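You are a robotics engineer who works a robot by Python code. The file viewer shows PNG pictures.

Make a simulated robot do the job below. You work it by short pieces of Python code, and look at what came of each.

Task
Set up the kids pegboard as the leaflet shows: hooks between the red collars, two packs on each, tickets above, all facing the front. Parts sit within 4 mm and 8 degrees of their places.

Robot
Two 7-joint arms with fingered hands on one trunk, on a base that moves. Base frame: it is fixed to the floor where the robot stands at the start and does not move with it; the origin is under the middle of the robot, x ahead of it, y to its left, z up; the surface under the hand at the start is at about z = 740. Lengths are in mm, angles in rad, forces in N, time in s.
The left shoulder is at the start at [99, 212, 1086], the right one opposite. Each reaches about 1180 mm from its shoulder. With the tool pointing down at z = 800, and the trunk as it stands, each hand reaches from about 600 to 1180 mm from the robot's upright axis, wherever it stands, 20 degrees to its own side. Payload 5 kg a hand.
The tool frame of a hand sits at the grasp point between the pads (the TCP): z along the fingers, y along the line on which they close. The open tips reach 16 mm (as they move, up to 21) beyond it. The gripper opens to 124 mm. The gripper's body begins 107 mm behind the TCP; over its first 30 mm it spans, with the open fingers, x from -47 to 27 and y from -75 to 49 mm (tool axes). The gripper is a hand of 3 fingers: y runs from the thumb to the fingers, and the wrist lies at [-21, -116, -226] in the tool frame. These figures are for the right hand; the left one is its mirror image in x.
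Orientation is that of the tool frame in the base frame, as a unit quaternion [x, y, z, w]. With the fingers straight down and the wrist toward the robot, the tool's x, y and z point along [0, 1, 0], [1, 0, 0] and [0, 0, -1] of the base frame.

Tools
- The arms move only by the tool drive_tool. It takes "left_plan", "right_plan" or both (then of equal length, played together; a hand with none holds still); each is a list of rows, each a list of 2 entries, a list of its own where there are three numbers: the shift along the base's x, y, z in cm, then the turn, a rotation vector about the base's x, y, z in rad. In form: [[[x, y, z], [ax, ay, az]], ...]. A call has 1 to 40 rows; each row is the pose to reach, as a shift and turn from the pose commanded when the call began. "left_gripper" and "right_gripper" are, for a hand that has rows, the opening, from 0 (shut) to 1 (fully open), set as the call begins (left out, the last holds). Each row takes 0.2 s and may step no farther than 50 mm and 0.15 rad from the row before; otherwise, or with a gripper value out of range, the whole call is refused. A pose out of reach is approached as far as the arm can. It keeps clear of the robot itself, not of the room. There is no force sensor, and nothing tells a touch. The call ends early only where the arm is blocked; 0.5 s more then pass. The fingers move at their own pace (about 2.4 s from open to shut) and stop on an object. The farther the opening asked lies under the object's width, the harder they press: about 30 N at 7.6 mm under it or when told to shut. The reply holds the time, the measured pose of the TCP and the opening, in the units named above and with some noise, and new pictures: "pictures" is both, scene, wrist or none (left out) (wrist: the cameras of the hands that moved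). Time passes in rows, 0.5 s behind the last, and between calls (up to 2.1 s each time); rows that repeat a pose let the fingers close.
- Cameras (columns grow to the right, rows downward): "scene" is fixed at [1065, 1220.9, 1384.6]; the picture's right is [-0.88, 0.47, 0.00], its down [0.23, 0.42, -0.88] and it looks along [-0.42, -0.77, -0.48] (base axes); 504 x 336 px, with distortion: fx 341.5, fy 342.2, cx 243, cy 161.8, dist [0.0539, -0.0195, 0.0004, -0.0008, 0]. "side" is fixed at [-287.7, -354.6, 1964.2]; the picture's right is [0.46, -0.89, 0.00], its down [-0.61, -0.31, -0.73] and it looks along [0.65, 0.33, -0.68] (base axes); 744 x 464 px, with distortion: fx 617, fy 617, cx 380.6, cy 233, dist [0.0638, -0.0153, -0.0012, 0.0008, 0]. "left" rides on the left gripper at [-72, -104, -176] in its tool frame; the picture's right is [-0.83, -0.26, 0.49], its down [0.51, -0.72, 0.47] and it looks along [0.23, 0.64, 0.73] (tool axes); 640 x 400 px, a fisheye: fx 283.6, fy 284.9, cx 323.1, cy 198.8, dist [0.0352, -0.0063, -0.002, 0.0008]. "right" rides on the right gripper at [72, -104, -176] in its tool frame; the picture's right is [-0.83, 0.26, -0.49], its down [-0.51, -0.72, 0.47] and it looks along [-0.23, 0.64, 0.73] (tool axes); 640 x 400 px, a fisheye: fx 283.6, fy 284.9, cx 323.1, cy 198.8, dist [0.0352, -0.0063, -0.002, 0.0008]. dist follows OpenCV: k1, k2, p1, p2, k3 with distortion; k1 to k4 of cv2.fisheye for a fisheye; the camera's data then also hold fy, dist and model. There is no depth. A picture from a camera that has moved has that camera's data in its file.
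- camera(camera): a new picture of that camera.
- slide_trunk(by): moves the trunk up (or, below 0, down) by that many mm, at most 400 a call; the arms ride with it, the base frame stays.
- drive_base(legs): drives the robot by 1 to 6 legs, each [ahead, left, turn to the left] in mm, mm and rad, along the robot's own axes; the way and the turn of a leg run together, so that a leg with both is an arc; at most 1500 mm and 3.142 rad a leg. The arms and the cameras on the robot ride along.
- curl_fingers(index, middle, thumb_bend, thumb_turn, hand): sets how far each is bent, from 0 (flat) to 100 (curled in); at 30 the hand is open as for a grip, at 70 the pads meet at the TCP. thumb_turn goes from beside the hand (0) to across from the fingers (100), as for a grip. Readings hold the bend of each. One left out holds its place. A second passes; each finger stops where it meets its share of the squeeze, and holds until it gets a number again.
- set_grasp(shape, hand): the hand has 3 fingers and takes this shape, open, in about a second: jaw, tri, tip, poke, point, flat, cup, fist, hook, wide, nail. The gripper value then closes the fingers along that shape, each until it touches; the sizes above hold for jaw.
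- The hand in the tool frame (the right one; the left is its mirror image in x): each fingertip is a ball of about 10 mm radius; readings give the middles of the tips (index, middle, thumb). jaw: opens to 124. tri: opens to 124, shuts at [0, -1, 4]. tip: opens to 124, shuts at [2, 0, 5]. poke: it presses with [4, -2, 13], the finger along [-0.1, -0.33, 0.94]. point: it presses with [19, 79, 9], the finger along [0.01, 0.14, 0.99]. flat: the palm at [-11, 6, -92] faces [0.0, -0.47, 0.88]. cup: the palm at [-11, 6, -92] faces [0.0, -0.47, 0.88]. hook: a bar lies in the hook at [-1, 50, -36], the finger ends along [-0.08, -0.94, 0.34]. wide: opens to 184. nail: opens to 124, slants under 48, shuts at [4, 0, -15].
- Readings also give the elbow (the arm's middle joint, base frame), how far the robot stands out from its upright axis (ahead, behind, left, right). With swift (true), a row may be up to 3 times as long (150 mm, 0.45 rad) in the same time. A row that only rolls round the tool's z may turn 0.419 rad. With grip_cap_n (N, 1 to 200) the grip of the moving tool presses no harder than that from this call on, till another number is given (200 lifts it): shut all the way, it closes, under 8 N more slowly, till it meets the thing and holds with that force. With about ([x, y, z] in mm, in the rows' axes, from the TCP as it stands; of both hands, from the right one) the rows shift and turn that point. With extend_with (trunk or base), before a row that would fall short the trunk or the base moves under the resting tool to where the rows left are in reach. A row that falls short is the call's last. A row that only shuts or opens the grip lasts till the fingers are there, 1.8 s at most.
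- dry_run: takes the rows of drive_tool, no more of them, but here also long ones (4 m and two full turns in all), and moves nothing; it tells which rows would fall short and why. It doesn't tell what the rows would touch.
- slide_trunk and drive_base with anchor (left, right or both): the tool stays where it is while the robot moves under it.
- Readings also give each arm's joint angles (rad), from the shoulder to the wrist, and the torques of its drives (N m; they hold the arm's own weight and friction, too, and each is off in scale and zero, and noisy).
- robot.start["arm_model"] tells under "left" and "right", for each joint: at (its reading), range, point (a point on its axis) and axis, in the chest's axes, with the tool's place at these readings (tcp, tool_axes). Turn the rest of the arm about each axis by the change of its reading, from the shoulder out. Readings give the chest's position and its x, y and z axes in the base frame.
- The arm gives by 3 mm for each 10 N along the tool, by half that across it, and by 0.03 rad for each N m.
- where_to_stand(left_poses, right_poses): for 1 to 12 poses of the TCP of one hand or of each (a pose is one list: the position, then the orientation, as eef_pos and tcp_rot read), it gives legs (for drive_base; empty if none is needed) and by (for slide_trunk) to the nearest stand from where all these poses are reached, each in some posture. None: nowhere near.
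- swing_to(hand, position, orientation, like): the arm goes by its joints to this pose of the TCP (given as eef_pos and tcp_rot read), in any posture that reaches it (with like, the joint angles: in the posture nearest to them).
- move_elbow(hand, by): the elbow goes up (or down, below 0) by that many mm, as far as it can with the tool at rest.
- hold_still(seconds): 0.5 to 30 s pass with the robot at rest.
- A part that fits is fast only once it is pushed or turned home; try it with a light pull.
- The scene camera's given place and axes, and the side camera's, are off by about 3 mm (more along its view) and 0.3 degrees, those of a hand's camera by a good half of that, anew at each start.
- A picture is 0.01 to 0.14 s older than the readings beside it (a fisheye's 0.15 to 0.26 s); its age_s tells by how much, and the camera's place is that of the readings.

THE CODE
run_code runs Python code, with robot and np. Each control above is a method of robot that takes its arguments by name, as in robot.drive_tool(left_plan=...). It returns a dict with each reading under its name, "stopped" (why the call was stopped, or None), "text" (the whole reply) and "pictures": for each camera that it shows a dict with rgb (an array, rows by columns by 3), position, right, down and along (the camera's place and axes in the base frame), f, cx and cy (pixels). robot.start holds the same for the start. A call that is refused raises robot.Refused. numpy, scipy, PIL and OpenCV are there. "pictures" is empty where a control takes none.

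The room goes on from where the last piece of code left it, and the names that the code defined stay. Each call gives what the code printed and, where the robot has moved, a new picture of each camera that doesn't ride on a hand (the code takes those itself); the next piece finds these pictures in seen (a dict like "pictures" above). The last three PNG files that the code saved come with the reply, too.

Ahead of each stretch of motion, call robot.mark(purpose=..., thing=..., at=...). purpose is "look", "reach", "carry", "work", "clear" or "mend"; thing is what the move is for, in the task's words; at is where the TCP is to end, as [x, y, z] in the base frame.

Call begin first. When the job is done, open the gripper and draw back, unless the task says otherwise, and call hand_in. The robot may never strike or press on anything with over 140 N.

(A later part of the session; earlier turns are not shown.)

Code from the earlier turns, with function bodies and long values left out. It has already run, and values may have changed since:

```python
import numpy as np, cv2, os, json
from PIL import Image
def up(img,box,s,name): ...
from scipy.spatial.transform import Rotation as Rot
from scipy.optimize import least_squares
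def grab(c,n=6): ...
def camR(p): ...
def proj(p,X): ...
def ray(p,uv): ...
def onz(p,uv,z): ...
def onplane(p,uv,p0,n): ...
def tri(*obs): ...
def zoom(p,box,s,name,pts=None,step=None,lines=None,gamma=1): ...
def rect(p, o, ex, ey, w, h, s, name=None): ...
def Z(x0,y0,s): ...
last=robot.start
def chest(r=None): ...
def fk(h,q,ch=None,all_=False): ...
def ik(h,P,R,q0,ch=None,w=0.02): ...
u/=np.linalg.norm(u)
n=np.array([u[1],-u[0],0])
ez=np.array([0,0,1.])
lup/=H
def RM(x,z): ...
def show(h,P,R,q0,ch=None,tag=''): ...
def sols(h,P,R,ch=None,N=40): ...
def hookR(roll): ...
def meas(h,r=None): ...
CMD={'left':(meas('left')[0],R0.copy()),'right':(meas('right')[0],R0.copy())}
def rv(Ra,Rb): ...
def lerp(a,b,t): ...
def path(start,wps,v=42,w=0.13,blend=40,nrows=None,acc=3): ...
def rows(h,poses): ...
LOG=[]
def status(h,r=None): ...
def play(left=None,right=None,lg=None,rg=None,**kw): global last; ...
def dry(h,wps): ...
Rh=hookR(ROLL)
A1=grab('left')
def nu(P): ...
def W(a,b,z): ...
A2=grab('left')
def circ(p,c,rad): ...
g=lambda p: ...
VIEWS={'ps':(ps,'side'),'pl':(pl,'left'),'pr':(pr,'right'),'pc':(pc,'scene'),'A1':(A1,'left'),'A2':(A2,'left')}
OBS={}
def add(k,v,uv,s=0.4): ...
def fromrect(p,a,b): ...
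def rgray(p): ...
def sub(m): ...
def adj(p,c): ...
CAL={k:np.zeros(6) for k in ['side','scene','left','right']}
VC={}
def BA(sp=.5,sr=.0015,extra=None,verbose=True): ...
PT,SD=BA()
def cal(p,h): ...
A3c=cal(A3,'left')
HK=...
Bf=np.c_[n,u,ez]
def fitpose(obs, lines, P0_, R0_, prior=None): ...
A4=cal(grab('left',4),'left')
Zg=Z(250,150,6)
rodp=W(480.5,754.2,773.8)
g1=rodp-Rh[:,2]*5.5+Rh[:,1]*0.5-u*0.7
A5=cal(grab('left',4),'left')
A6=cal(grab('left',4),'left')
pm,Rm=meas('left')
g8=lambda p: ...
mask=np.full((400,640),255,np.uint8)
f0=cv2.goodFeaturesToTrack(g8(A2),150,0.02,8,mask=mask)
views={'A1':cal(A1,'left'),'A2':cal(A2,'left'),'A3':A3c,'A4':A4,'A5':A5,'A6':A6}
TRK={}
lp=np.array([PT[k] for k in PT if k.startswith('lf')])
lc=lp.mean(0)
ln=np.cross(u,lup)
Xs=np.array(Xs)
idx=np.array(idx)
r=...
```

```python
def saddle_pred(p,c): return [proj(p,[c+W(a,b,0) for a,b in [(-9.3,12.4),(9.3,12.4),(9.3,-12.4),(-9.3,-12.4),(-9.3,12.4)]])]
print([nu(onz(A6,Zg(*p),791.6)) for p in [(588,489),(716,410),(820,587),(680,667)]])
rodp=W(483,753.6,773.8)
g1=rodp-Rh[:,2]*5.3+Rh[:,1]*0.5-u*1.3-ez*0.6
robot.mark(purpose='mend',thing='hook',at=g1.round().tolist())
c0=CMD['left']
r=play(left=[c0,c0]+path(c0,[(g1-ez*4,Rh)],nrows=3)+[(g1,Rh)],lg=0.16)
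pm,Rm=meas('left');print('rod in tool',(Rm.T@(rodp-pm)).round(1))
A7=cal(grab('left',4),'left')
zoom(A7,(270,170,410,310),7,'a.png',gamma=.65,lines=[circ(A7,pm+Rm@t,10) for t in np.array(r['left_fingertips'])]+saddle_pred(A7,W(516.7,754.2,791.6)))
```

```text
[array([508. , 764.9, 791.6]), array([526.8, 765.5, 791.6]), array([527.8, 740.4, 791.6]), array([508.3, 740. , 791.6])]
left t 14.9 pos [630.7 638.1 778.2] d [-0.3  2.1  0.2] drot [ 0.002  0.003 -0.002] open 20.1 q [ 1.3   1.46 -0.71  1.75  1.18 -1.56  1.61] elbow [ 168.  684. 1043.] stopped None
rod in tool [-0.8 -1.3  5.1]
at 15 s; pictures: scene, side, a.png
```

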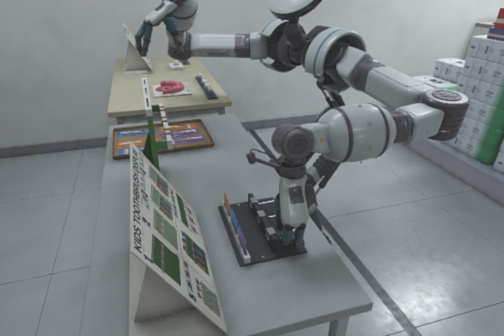

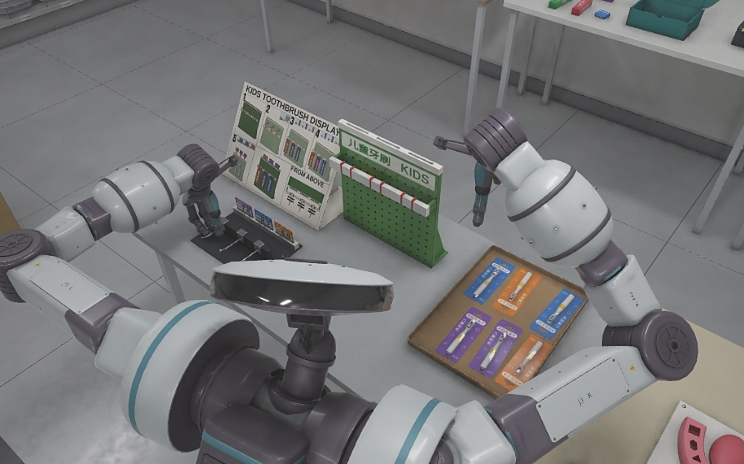

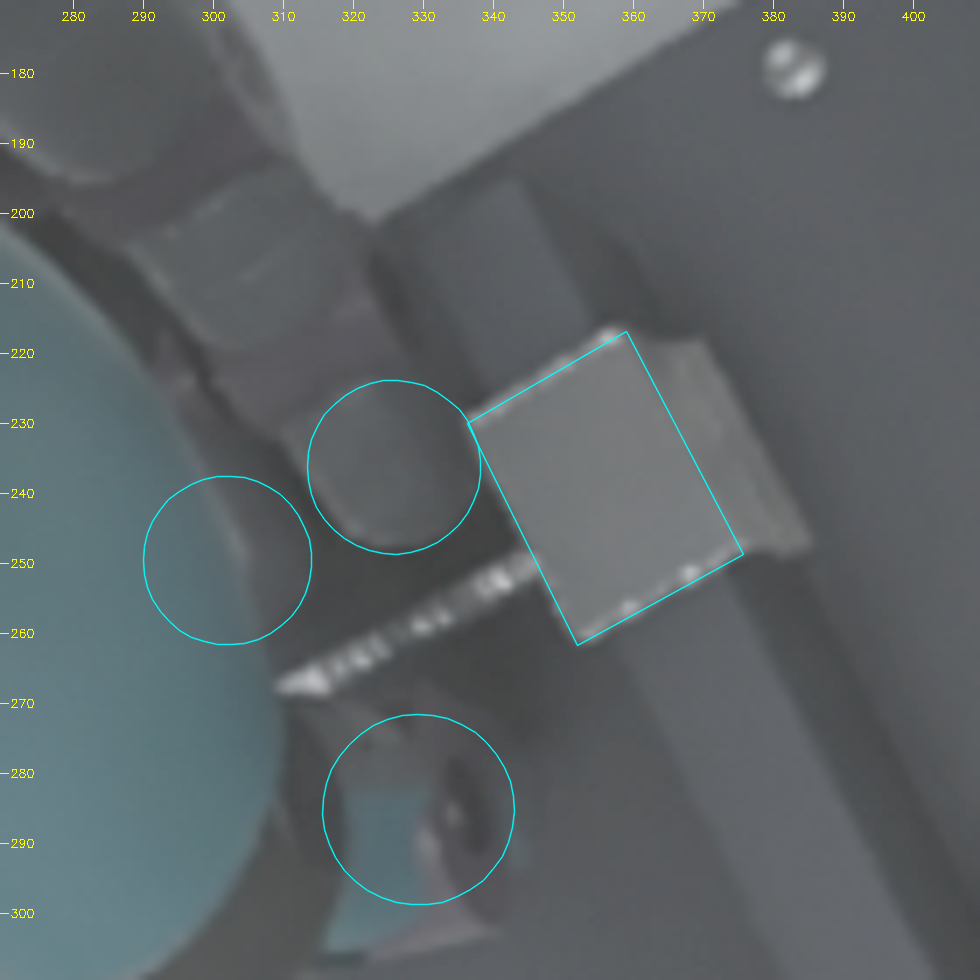

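```python
def look_hook(name,c=None):
    p=cal(grab('left',4),'left');pm,Rm=meas('left');print(last['left_fingertips'],last['left_bend'],last['left_joint torques'])
    zoom(p,(270,170,410,310),7,name,gamma=.65,lines=[circ(p,pm+Rm@t,10) for t in np.array(last['left_fingertips'])]+(saddle_pred(p,c) if c is not None else []));return p
r=play(left=[CMD['left']],lg=0,grip_cap_n=12)
A8=look_hook('a.png',W(516.7,754.2,791.6))
```

```text
left t 16.4 pos [630.7 637.7 778.6] d [-0.3  1.7  0.6] drot [ 0.002  0.003 -0.002] open 0.2 q [ 1.3   1.46 -0.71  1.75  1.18 -1.56  1.61] elbow [ 168.  684. 1043.] stopped None
[[-8.6, 9.1, 5.0], [16.2, 9.2, 5.3], [0.5, -9.5, 3.8]] [70.0, 70.0, 70.0, 100.0] [21.1, 30.23, 19.9, 3.64, -0.9, 0.27, 0.16]
at 16 s; pictures: scene, side, a.png
```

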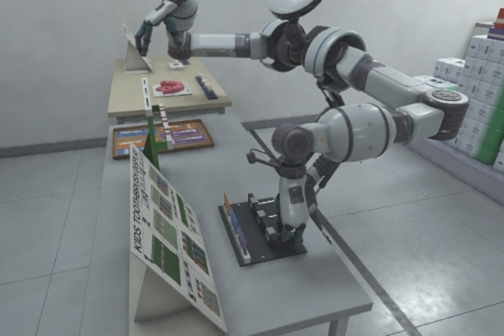

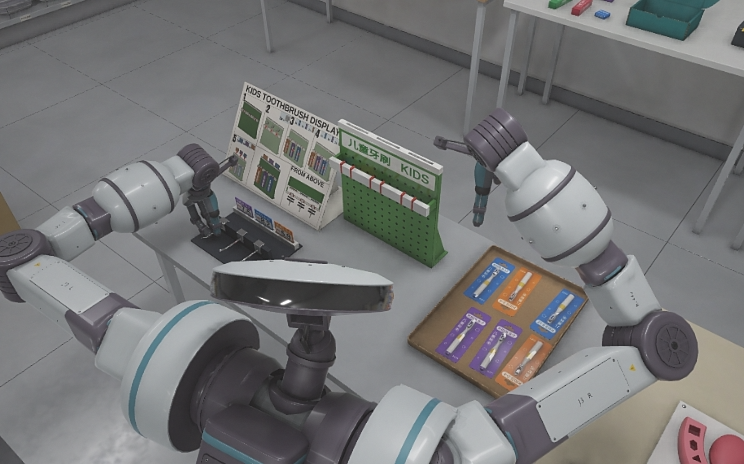

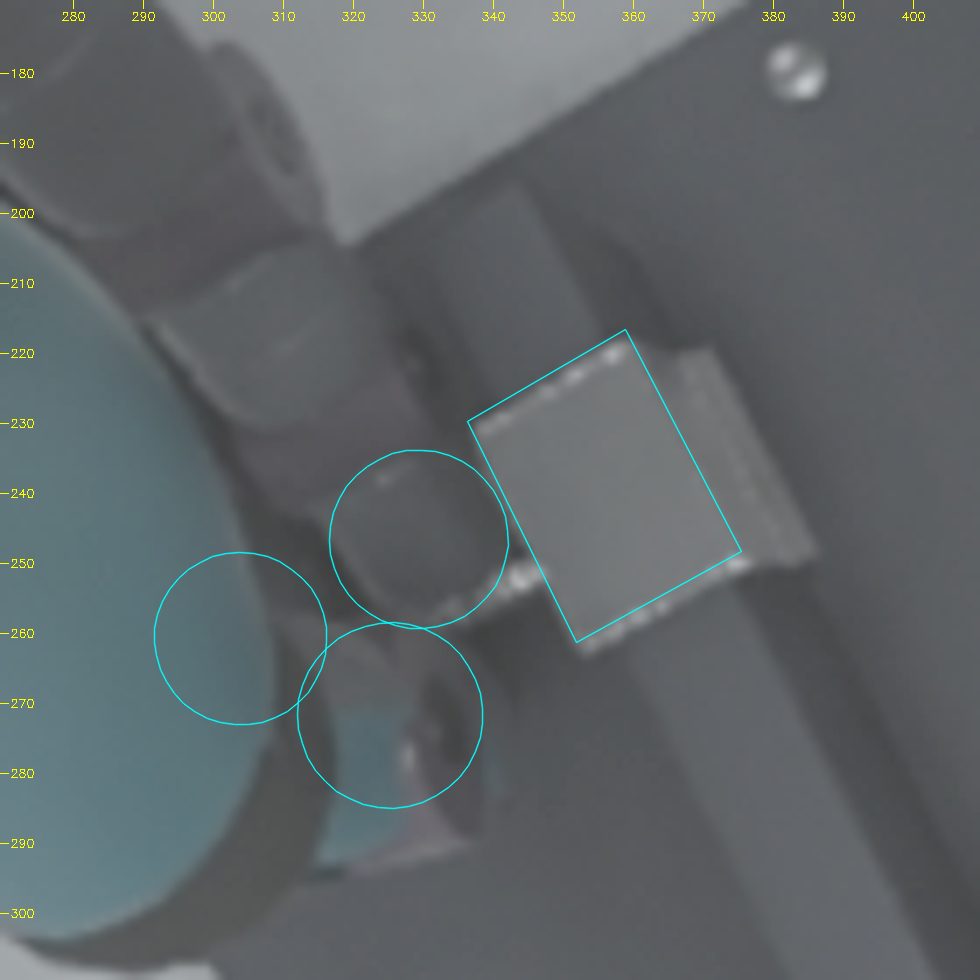

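```python
r=play(left=path(CMD['left'],[(g1+ez*5,Rh)],nrows=2))
A9=look_hook('a.png',W(516.7,753.4,796.6))
```

```text
left t 17.2 pos [630.3 637.4 783.3] d [-0.7  1.4  0.3] drot [ 0.003  0.004 -0.004] open 0.2 q [ 1.3   1.46 -0.7   1.75  1.18 -1.57  1.61] elbow [ 168.  684. 1045.] stopped None
[[-9.0, 9.3, 4.9], [14.8, 9.1, 5.1], [-1.0, -9.8, 4.5]] [70.0, 70.0, 70.0, 100.0] [22.06, 30.22, 19.77, 4.41, -0.54, 0.29, 0.07]
at 17 s; pictures: scene, side, a.png
```

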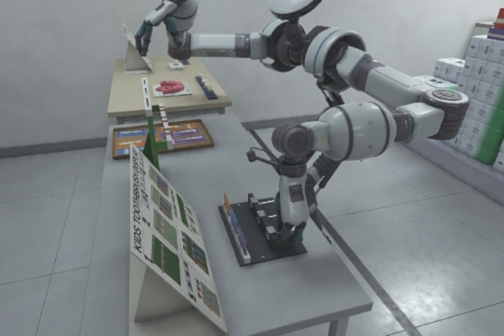

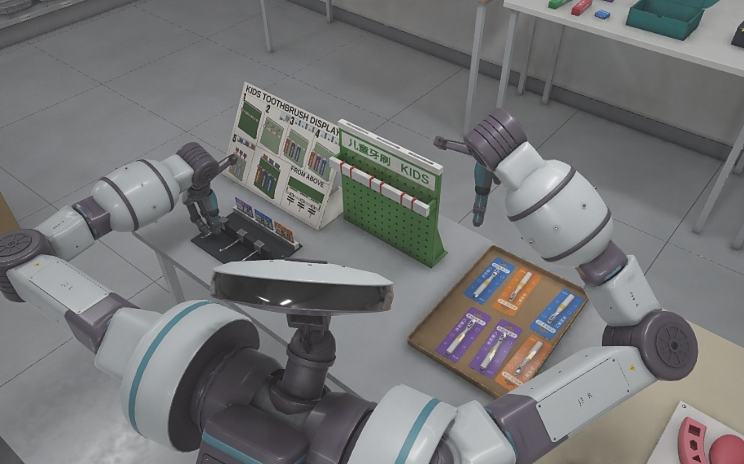

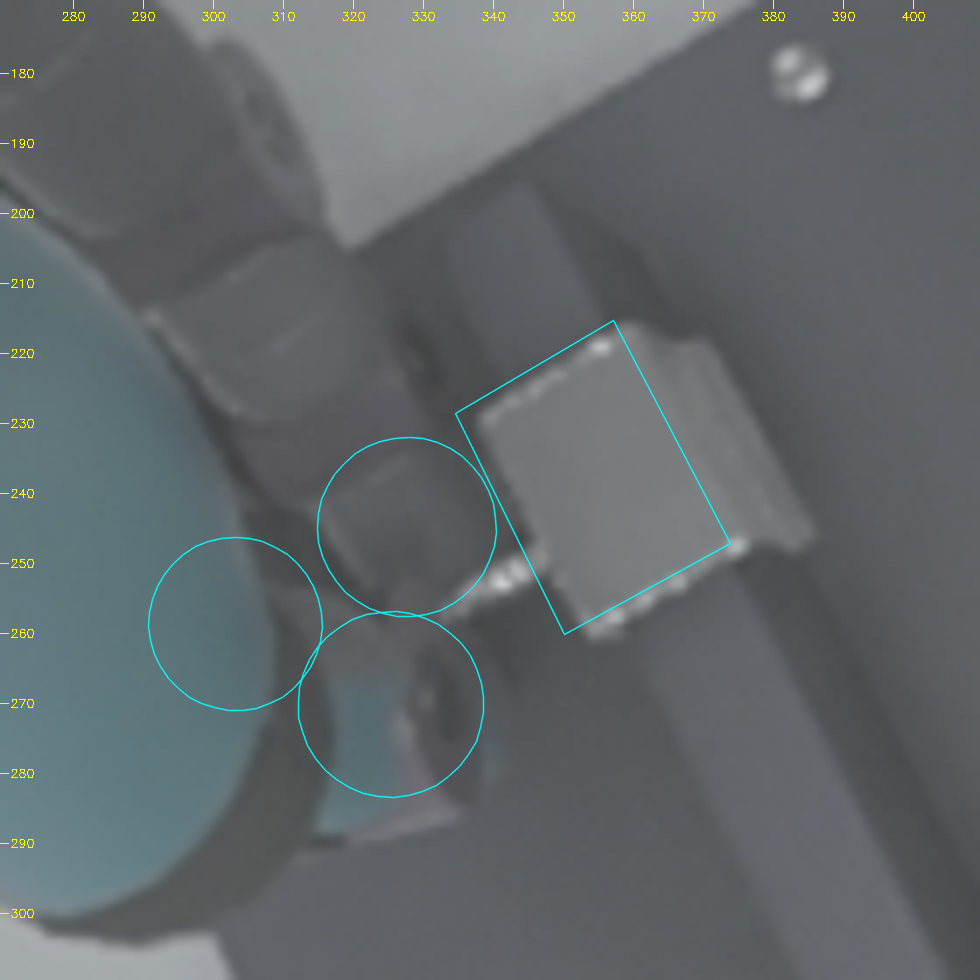

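```python
def refine(p,ref=None):
    f1,st,er=cv2.calcOpticalFlowPyrLK(g8(A2),g8(p),f0,None,winSize=(15,15),maxLevel=4)
    fb,st2,_=cv2.calcOpticalFlowPyrLK(g8(p),g8(A2),f1,None,winSize=(15,15),maxLevel=4)
    m=((st[:,0]>0)&(np.linalg.norm(fb-f0,axis=2)[:,0]<.4))[idx]
    s=least_squares(lambda c:(proj(adj(p,c),Xs[m])-f1[:,0][idx][m]).ravel(),np.zeros(6),loss='soft_l1',f_scale=.3,x_scale=[1,1,1,.003,.003,.003])
    q=adj(p,s.x);Rc=camR(q).T@camR(p);tcp=p['position']+Rh@np.array([72,104,176.]);tcp2=q['position']+Rc@(tcp-p['position'])
    print('true tcp',nu(tcp2),'diff',nu(tcp2-tcp));return q
Q=[refine(p) for p in (A7,A8,A9)]
ims=[rect(q,W(545,790,791.6),-u,-n,70,100,7) for q in Q]
ims=[(255*(i/255.)**.6).astype(np.uint8) for i in ims]
im=np.hstack(ims)
for k in range(3):
    for a in (507.4,526): cv2.line(im,(k*490,int((545-a)*7)),(k*490+60,int((545-a)*7)),(255,0,0),1)
Image.fromarray(im).save('a.png')
sd5=cal(grab('side',8),'side');sc5=cal(grab('scene',8),'scene')
zoom(sd5,(180,195,250,255),14,'b.png',gamma=.6,pts=proj(sd5,[W(438,753.5,780.8),W(517,753.5,791.6),PT['h2tip']]))
zoom(sc5,(250,200,320,260),14,'c.png',gamma=.6,pts=proj(sc5,[W(438,753.5,780.8),W(517,753.5,791.6),PT['h2top']]))
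```

```text
true tcp [484.9 753.9 774.5] diff [ 0.3 -1.6 -3.5]
true tcp [484.9 753.8 776.3] diff [ 0.2 -1.4 -2.2]
true tcp [484.6 753.5 779.3] diff [-0.5 -0.1 -3. ]
at 17 s; pictures: a.png, b.png, c.png
```

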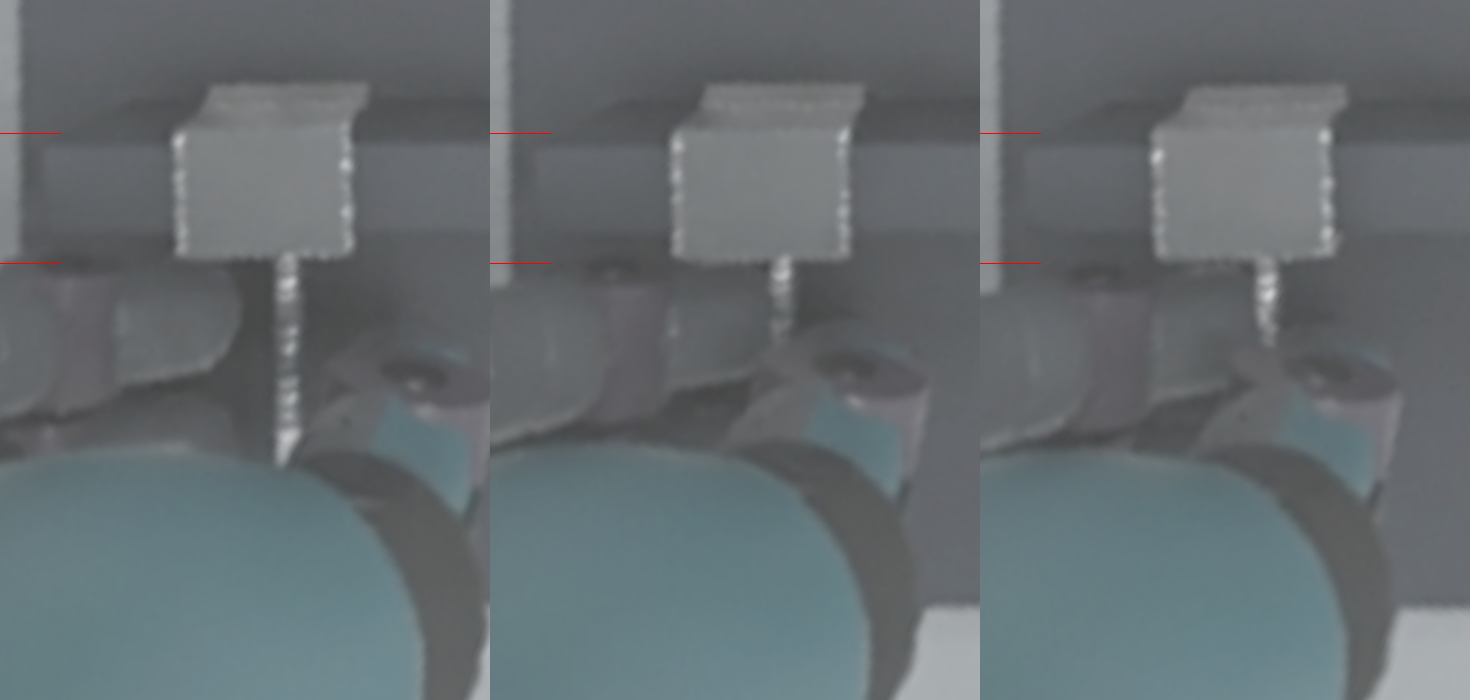

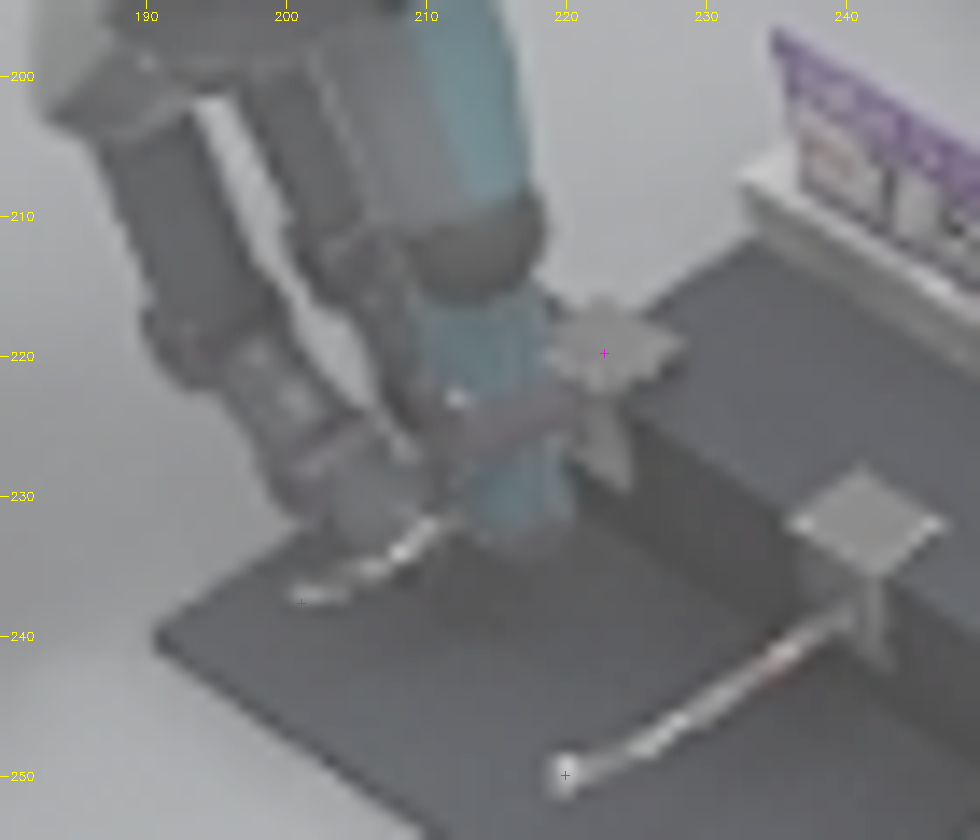

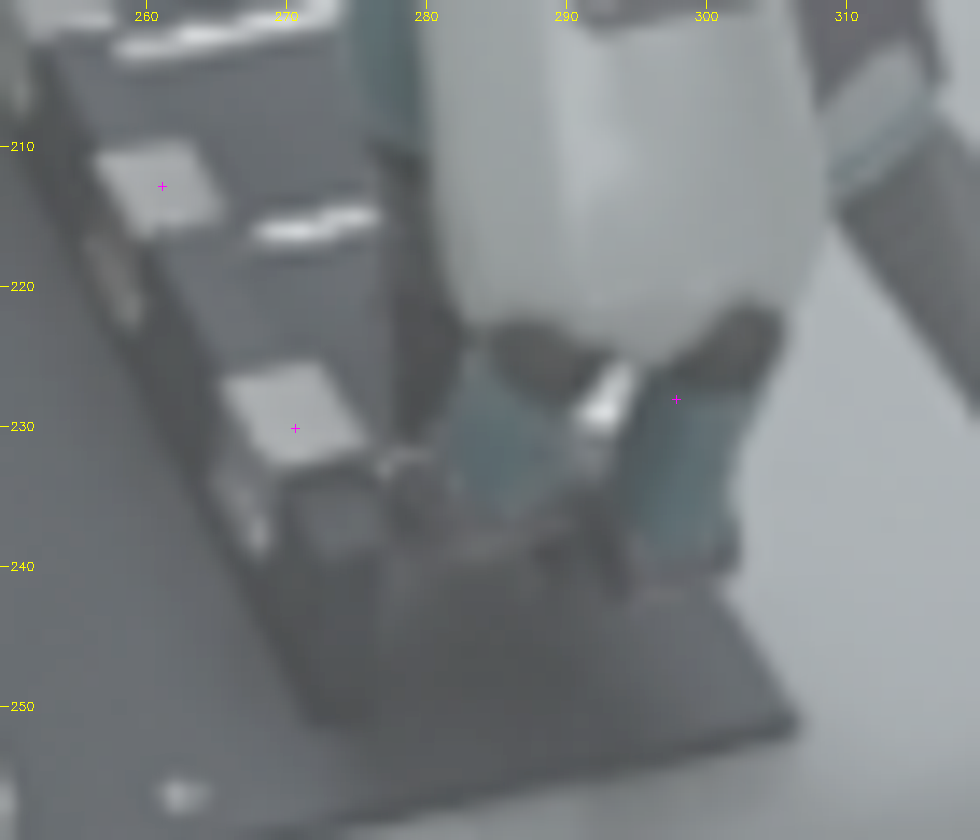

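```python
robot.mark(purpose='carry',thing='hook',at=W(705,277,972).round().tolist())
r=play(left=path(CMD['left'],[(g1+ez*18+n*0.4,Rh)],nrows=3))
A10=look_hook('a.png',W(516.9,753.9,808.6))
sc5=cal(grab('scene',6),'scene')
zoom(sc5,(250,200,320,260),14,'c.png',gamma=.6,pts=proj(sc5,[W(517,753.9,808.6),W(517,753.5,791.6),PT['h2top']]))
```

```text
left t 18.2 pos [630.8 637.  796.2] d [-0.6  1.1  0.2] drot [ 0.003  0.004 -0.004] open 0.2 q [ 1.32  1.46 -0.69  1.75  1.19 -1.59  1.6 ] elbow [ 167.  686. 1045.] stopped None
[[-9.0, 9.3, 4.9], [14.8, 9.1, 5.1], [-1.0, -9.8, 4.5]] [70.0, 70.0, 70.0, 100.0] [22.05, 30.04, 20.35, 5.18, -0.5, 0.55, 0.15]
at 18 s; pictures: scene, side, a.png, c.png
```

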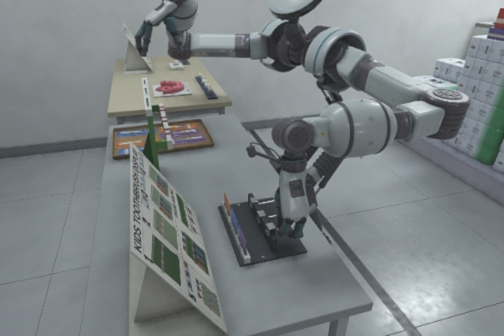

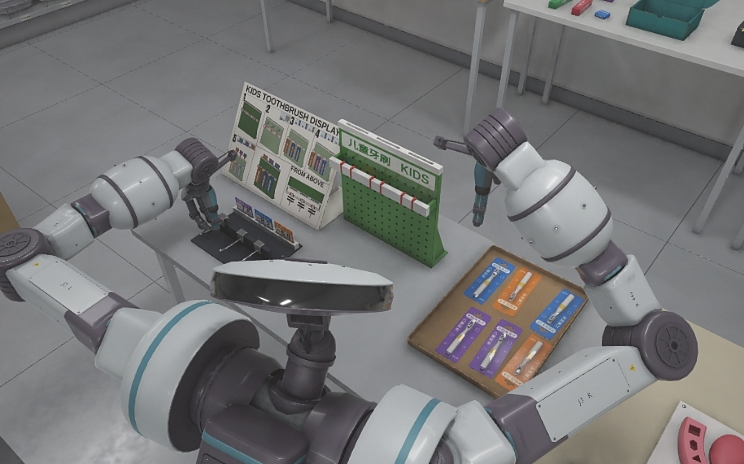

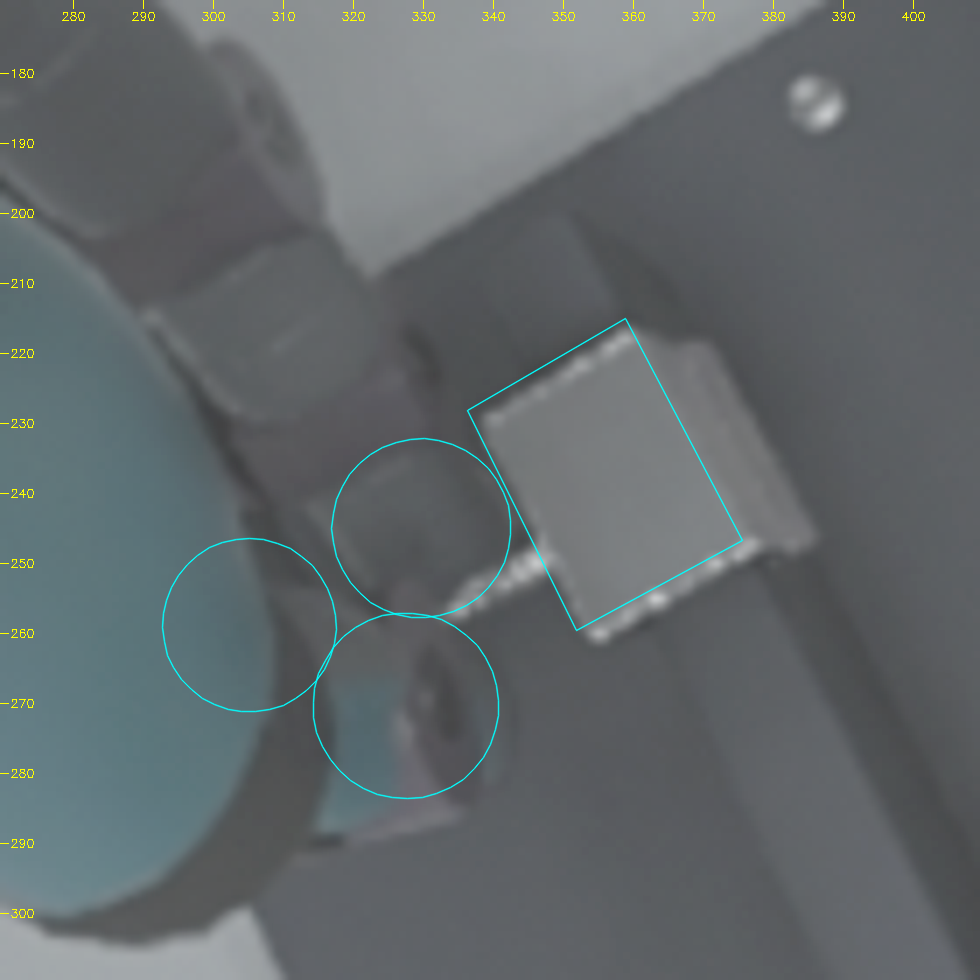

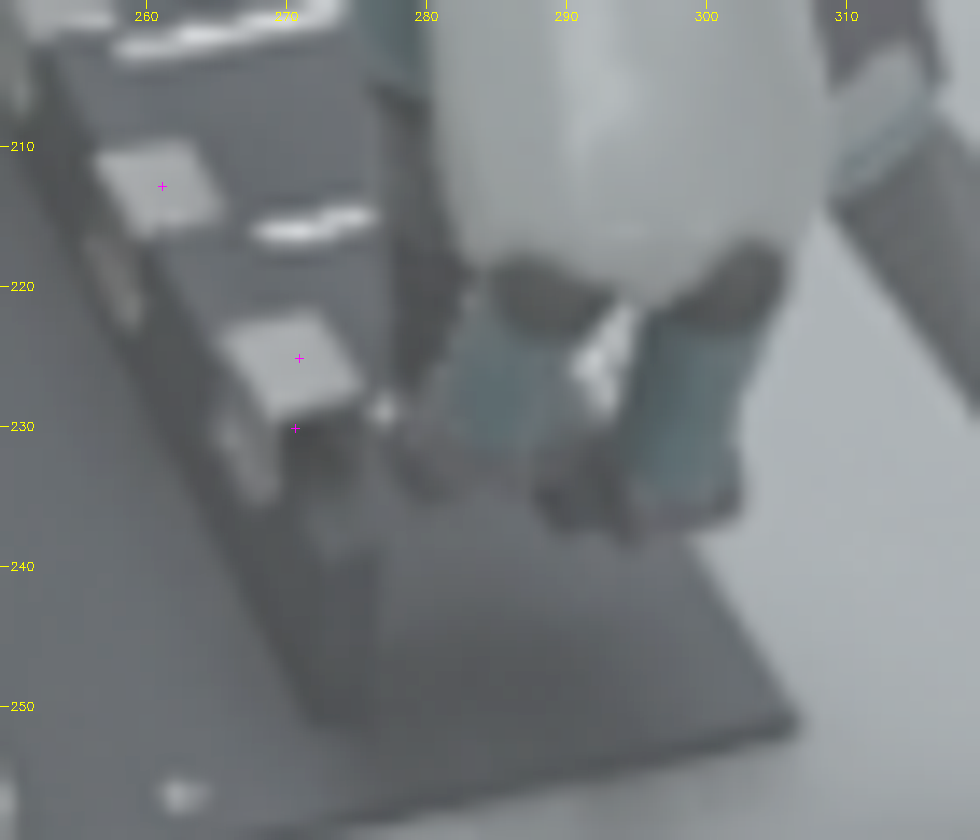

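```python
hov=W(705.5,277.5,1013)
c0=CMD['left']
pp=path(c0,[(c0[0]+ez*16,Rh)],nrows=3,acc=1)[:2]
pp+=path(pp[-1],[(c0[0]+ez*70,Rh),(W(600,480,1020),Rh),(hov+ez*25,Rh),(hov,Rh)],v=36,blend=[45,120,22])
print(len(pp))
r=play(left=pp)
B1=grab('left');B1c=cal(B1,'left');zoom(B1,(0,0,640,400),2,'a.png',step=40)
B1r=grab('right');zoom(B1r,(50,0,230,240),5,'b.png',step=10)
```

```text
23
left t 23.2 pos [ 745.8  121.5 1012. ] d [-2.3 -1.3 -1. ] drot [-0.002  0.001  0.   ] open 0.2 q [ 2.57  0.64 -1.69  1.72  1.68 -1.85  2.4 ] elbow [ 478.  468. 1227.] stopped None
at 23 s; pictures: scene, side, a.png, b.png
```

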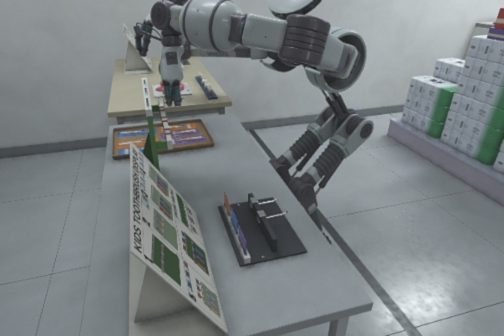

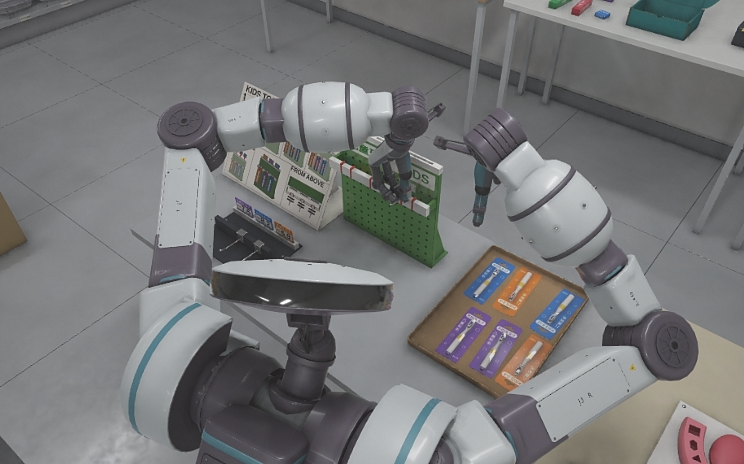

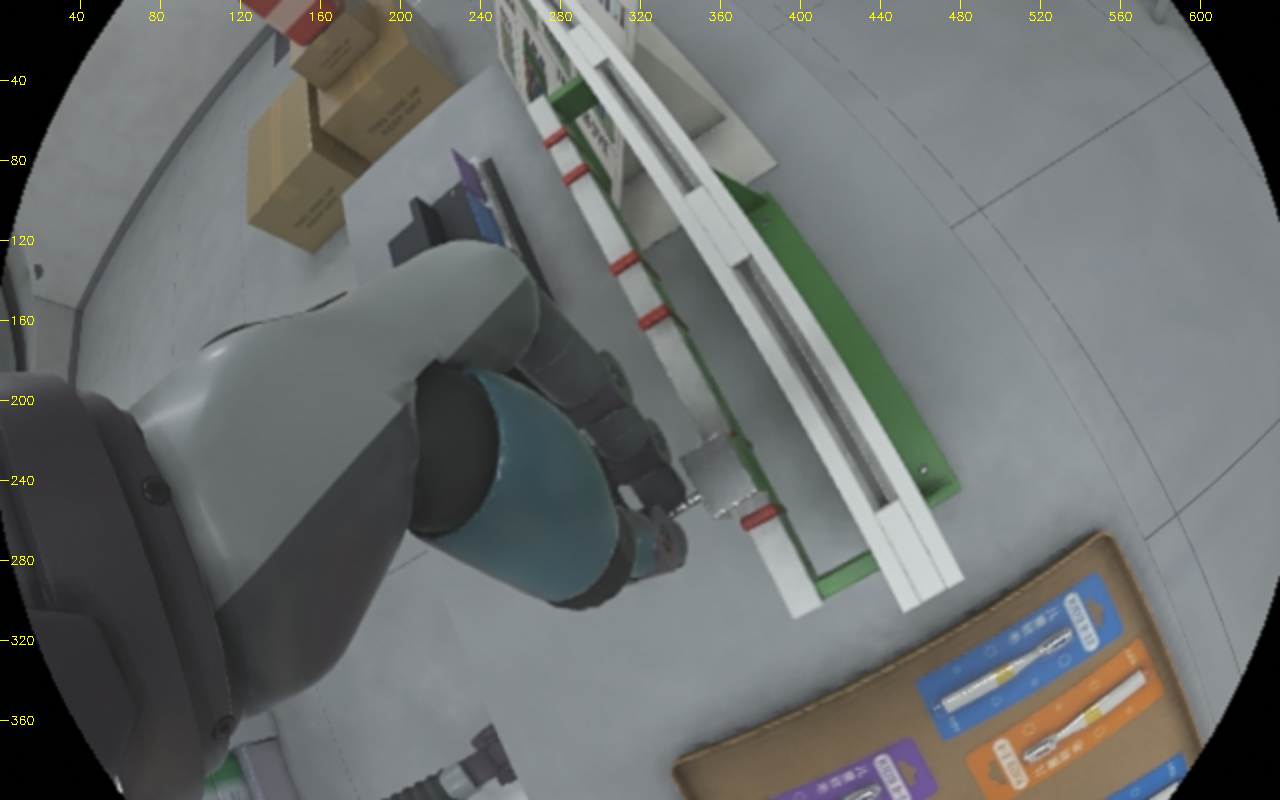

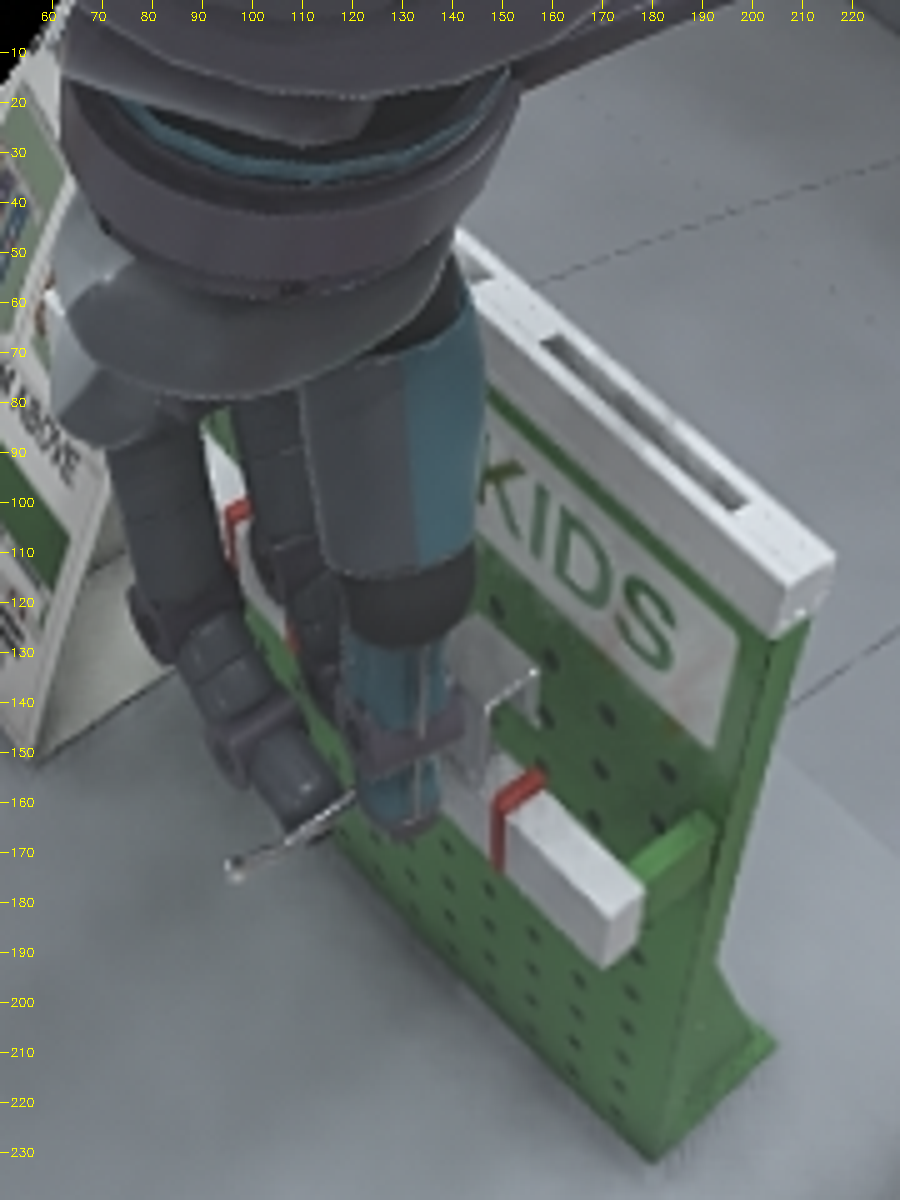

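```python
zoom(B1,(320,195,420,315),10,'a.png',gamma=.8)
zoom(B1r,(85,110,185,200),11,'b.png',gamma=.7)
im=rect(B1c,W(810,550,1078.5),-u,-n,350,50,4);im2=rect(B1c,W(765,550,983.8),-u,-n,350,50,4)
Image.fromarray(np.vstack([im,im2])).save('c.png')
```

```text
at 23 s; pictures: a.png, b.png, c.png
```

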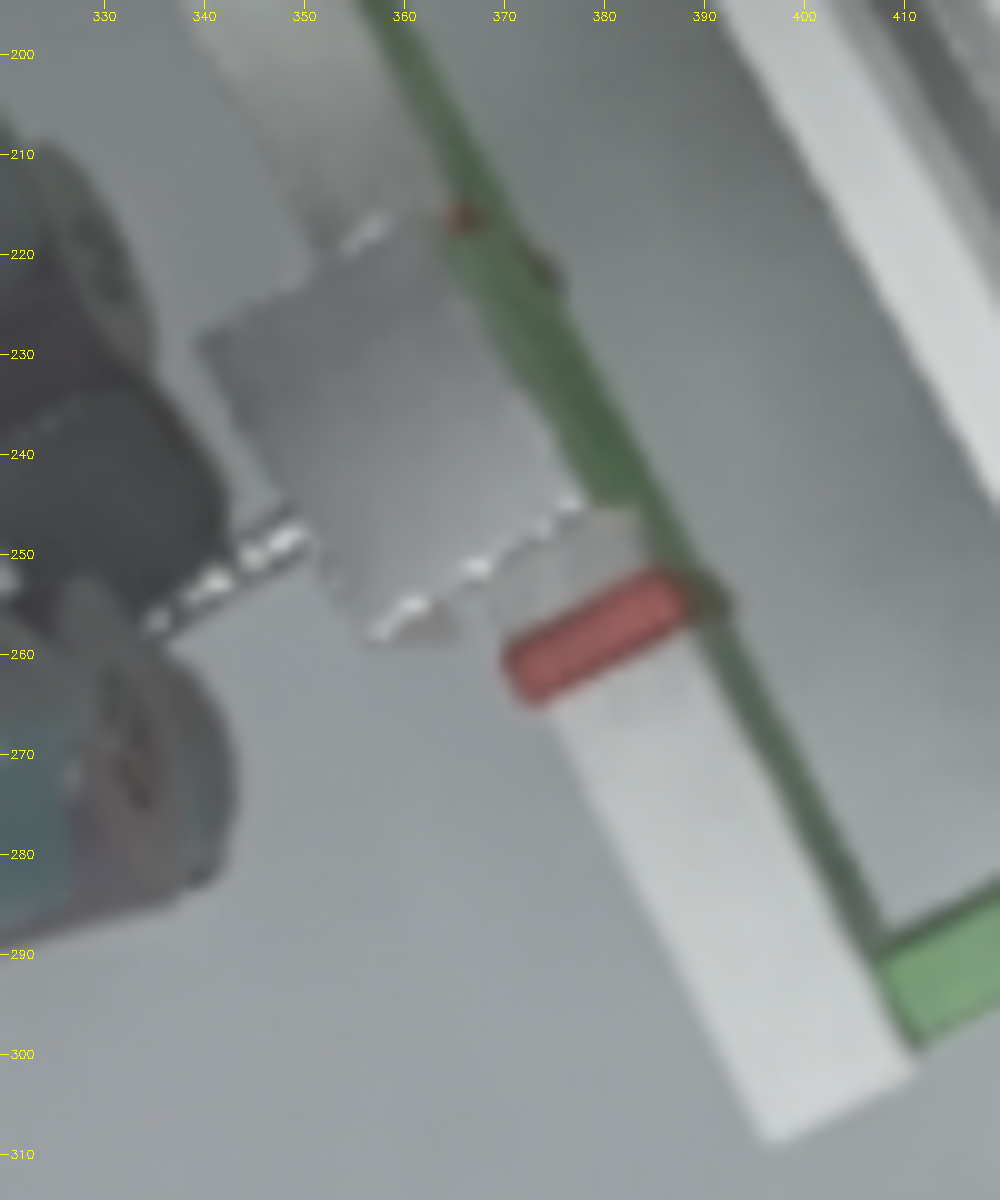

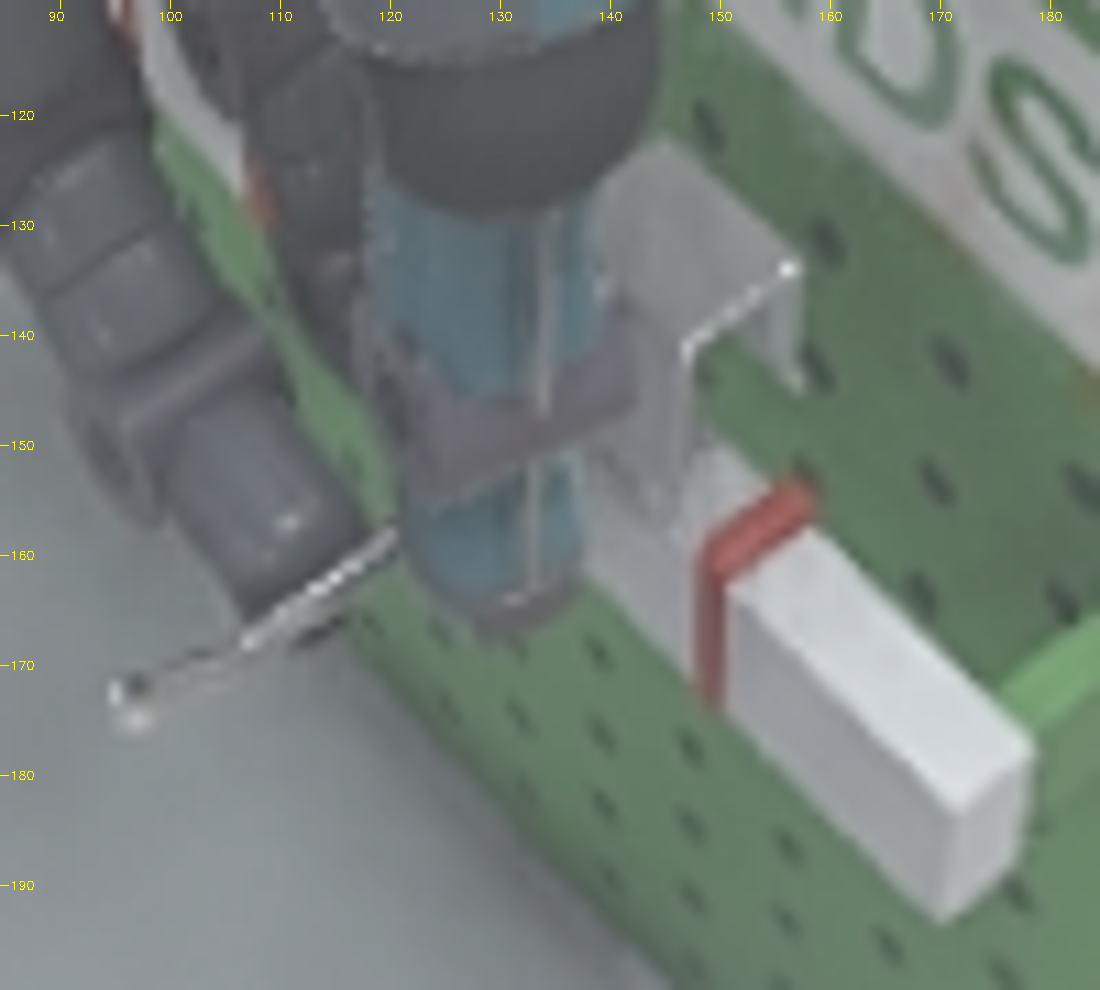

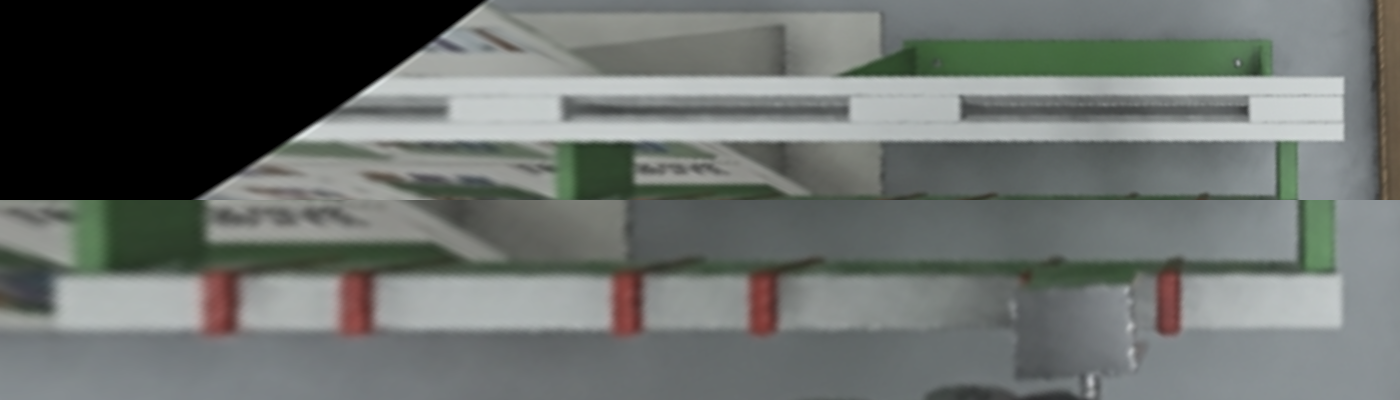

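```python
VIEWS['B1']=(B1,'left')
Zh=Z(320,195,10);Zi=Z(85,110,11)
ft=lambda a,b:proj(B1c,W(810,550,1078.5)-u*a/4-n*b/4)[0]
fr=lambda a,b:proj(B1c,W(765,550,983.8)-u*a/4-n*(b-200)/4)[0]
add('rail top FR','B1',Zh(772,1148));add('rail top BR','B1',Zh(915,1074));add('rail top FL','B1',fr(57,329),.6);add('rail top BL','B1',fr(57,275),.6)
add('top FR','B1',ft(1344,141));add('top BR','B1',ft(1344,77))
for k,a in [('c1',220),('c2',357),('c3',626),('c4',763),('c6',1169)]: add(k,'B1',fr(a,331),.8)
add('s1r','B1',ft(448,109),.8);add('s2l','B1',ft(562,109),.8);add('s2r','B1',ft(849,109),.8);add('s3l','B1',ft(961,109),.8);add('s3r','B1',ft(1249,109),.8)
for k in ['s1l','s1r','s2l','s2r','s3l','s3r']: OBS[k]=[(v,uv,s if v=='B1' else .9) for v,uv,s in OBS[k]]
Zfull=Z(0,0,2)
add('blue hole','B1',Zfull(1096,614),.7);add('or hole','B1',Zfull(994,774),.7);add('pur hole','B1',Zfull(908,773),.7);add('blue yel','B1',Zfull(1005,676),.7);add('or yel','B1',Zfull(1093,716),.7)
PT,SD=BA(sp=.9,sr=.002)
for k in PT:
    if k[0] in 'rtcs' or 'hole' in k or 'yel' in k or 'base' in k or k.startswith('h'): print(k,nu(PT[k]),SD[k].round(1))
vw=lambda v,p=None:adj(p or VIEWS[v][0],CAL[VIEWS[v][1]]+VC.get(v,0))
b1=vw('B1');r1=vw('pr',B1r)
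HK.update(FL=(-9.3,12.4,0),BL=(9.3,12.4,0),BR=(9.3,-12.4,0),FR=(-9.3,-12.4,0))
obs=[(b1,HK[k],Zh(*p),s) for k,p,s in [('FL',(192,345),.5),('BL',(415,205),1),('BR',(590,505),.5),('FR',(372,647),.5)]]+[(r1,HK[k],Zi(*p),.5) for k,p in [('BR',(797,266)),('FR',(684,350)),('BL',(668,137)),('tip',(130,703))]]
P,R,res,sd=fitpose(obs,[(b1,HK['root'],HK['bend'],Zh(*p),.7) for p in[(150,626),(300,532)]]+[(r1,HK['root'],HK['bend'],Zi(250,648),.7)],W(741,275,1023),Bf)
print(nu(P),np.degrees(Rot.from_matrix(Bf.T@R).as_rotvec()).round(1),res.round(1),sd.round(2))
print('front leg end',nu(onplane(r1,Zi(678,530),P+R@np.array([0,-12.4,0]),R[:,1])),'rear lip',nu(onplane(r1,Zi(803,392),P+R@np.array([0,-12.4,0]),R[:,1])))
print(nu(meas('left')[0]),nu(CMD['left'][0]))
```

```text
rms 0.44194679332507086
side [ 0.4  0.9  0.5  2.7 -3.1 -2.2] [2.1 2.2 2.6 1.5 1.4 1.7]
scene [-0.2  0.4  2.   1.1  1.1 -0.2] [2.1 2.2 3.4 2.4 2.1 3.4]
left [ 0.5 -0.9 -0.1 -0.7 -3.  -0.5] [1.  1.  1.3 1.8 1.9 1.6]
right [ 1.1  0.4 -1.3  0.2 -0.4  1. ] [1.1 1.1 1.4 2.  2.  1.9]
pl [ 0.3  0.5  0.1  0.4 -1.3 -0.6]
pr [ 0.5  0.2 -0.2  0.1 -0.3  0.7]
A1 [ 0.5 -0.2  0.2 -0.5 -0.6  1.2]
A2 [-1.  -0.1 -0.6  0.3  0.9 -1.3]
B1 [ 0.3 -0.7  0.3 -0.6 -0.6  0.3]
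top FR [ 775.5  214.7 1077.9] [1.  1.  1.5]
top BR [ 791.5  214.6 1078.1] [1.1 1.  1.5]
rail top FL [733.9 533.7 985. ] [1.2 1.1 1.7]
rail top BL [747.7 534.1 985.2] [1.2 1.1 1.7]
rail top FR [734.3 215.4 983.7] [1.1 1.  1.6]
rail top BR [747.3 215.5 983.9] [1.1 1.  1.6]
base FR [777.2 215.2 740.8] [1.7 1.3 2.6]
base FL [777.6 533.7 741.9] [1.8 1.4 2.7]
c1 [734.5 491.2 988. ] [1.1 1.1 1.7]
c2 [734.6 457.9 987.8] [1.1 1.1 1.7]
c3 [734.1 391.6 987.7] [1.1 1.1 1.6]
c4 [733.9 358.2 987.3] [1.1 1.1 1.6]
c5 [734.3 292.3 987.6] [1.2 1.1 1.7]
c6 [734.  258.5 987.3] [1.1 1.  1.6]
s1l [ 784.5  510.8 1077.5] [1.9 1.5 2.1]
s1r [ 783.6  438.9 1078.3] [1.2 1.4 1.7]
s2l [ 783.7  410.7 1078.1] [1.1 1.4 1.6]
s2r [ 783.6  338.4 1078.5] [1.1 1.2 1.7]
s3l [ 783.6  310.7 1077.8] [1.1 1.2 1.7]
s3r [ 783.5  238.5 1078.4] [1.1 1.  1.8]
h1top [516.9 745.8 791.8] [1.  1.1 1.8]
h2top [517.1 676.  792.1] [1.  1.  1.8]
h3top [516.7 605.4 792.3] [1.2 1.2 2. ]
h1tip [437.3 745.3 781. ] [1.2 1.3 1.9]
h2tip [438.8 676.  781.3] [1.1 1.1 1.8]
h3tip [437.8 605.5 782.7] [1.3 1.2 2.4]
blue hole [908.6  69.2 743.7] [2.  1.5 2.9]
or hole [780.  -11.8 746.4] [1.7 1.5 2.6]
pur hole [715.5  25.7 743.6] [1.5 1.4 2.4]
pur2 hole [730.7 -54.4 742.6] [1.7 1.5 2.8]
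blue yel [819.2  68.  749.6] [1.7 1.4 2.7]
or yel [871.7  -6.1 749.5] [1.8 1.5 2.6]
pur yel [625.8  21.5 754. ] [1.5 1.4 2.6]
pur2 yel [640.2 -61.6 752.7] [1.6 1.5 2.5]
screwL [551.9 794.1 746.5] [1.1 1.1 2. ]
tpTL [598.  792.8 804.5] [1.2 1.2 2.4]
tbTR [597.4 640.5 805. ] [1.1 1.3 2.3]
[ 741.   275.1 1023.1] [0.7 3.2 3.6] [-0.  -0.  -0.2 -0.3  1.5 -0.  -0.9  0.2  1.3 -0.2 -0.  -0.3 -1.2  0.4
 -0.7  0.4 -0.3 -0.2  0.2] [0.17 0.21 0.51 0.02 0.02 0.01]
front leg end [732.6 262.6 989.5] rear lip [752.9 263.7 997.5]
[ 703.5  275.8 1012. ] [ 705.5  277.5 1013. ]
at 23 s; pictures: none, as the robot has not moved
```

```python
def about(pose,c,rvec,shift):
    Rr=Rot.from_rotvec(rvec).as_matrix();return (c+Rr@(pose[0]-c)+shift,Rr@pose[1])
dcur=meas('left')[0]-CMD['left'][0]
C=P+R@np.array([0,0,-15.])
tgt=about(CMD['left'],C-dcur,u*np.radians(-3)+ez*np.radians(-2.5),W(740.3,275.3,C[2]-15)-C)
print(nu(C),nu(tgt[0]))
r=play(left=path(CMD['left'],[tgt],nrows=4))
def look2(na='a.png',nb='b.png',c=None,box=(85,110,185,200)):
    p=cal(grab('left',4),'left');q=vw('pr',grab('right',4))
    L1=saddle_pred(p,c) if c is not None else None;L2=saddle_pred(q,c) if c is not None else None
    zoom(p,(320,195,420,315),8,na,gamma=.8,lines=L1);zoom(q,box,10,nb,gamma=.7,lines=L2);return p,q
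B2,B2r=look2(c=W(740.3,275.3,1008))
Image.fromarray(rect(B2,W(765,330,984),-u,-n,120,60,8)).save('c.png')
```

```text
[ 740.1  275.2 1008.1] [705.6 279.2 996.1]
left t 24.4 pos [748.5 125.3 996.5] d [-0.   0.9  0.4] drot [-0.002 -0.002 -0.006] open 0.2 q [ 2.55  0.67 -1.69  1.77  1.62 -1.79  2.38] elbow [ 473.  476. 1218.] stopped None
at 24 s; pictures: scene, side, a.png, b.png, c.png
```

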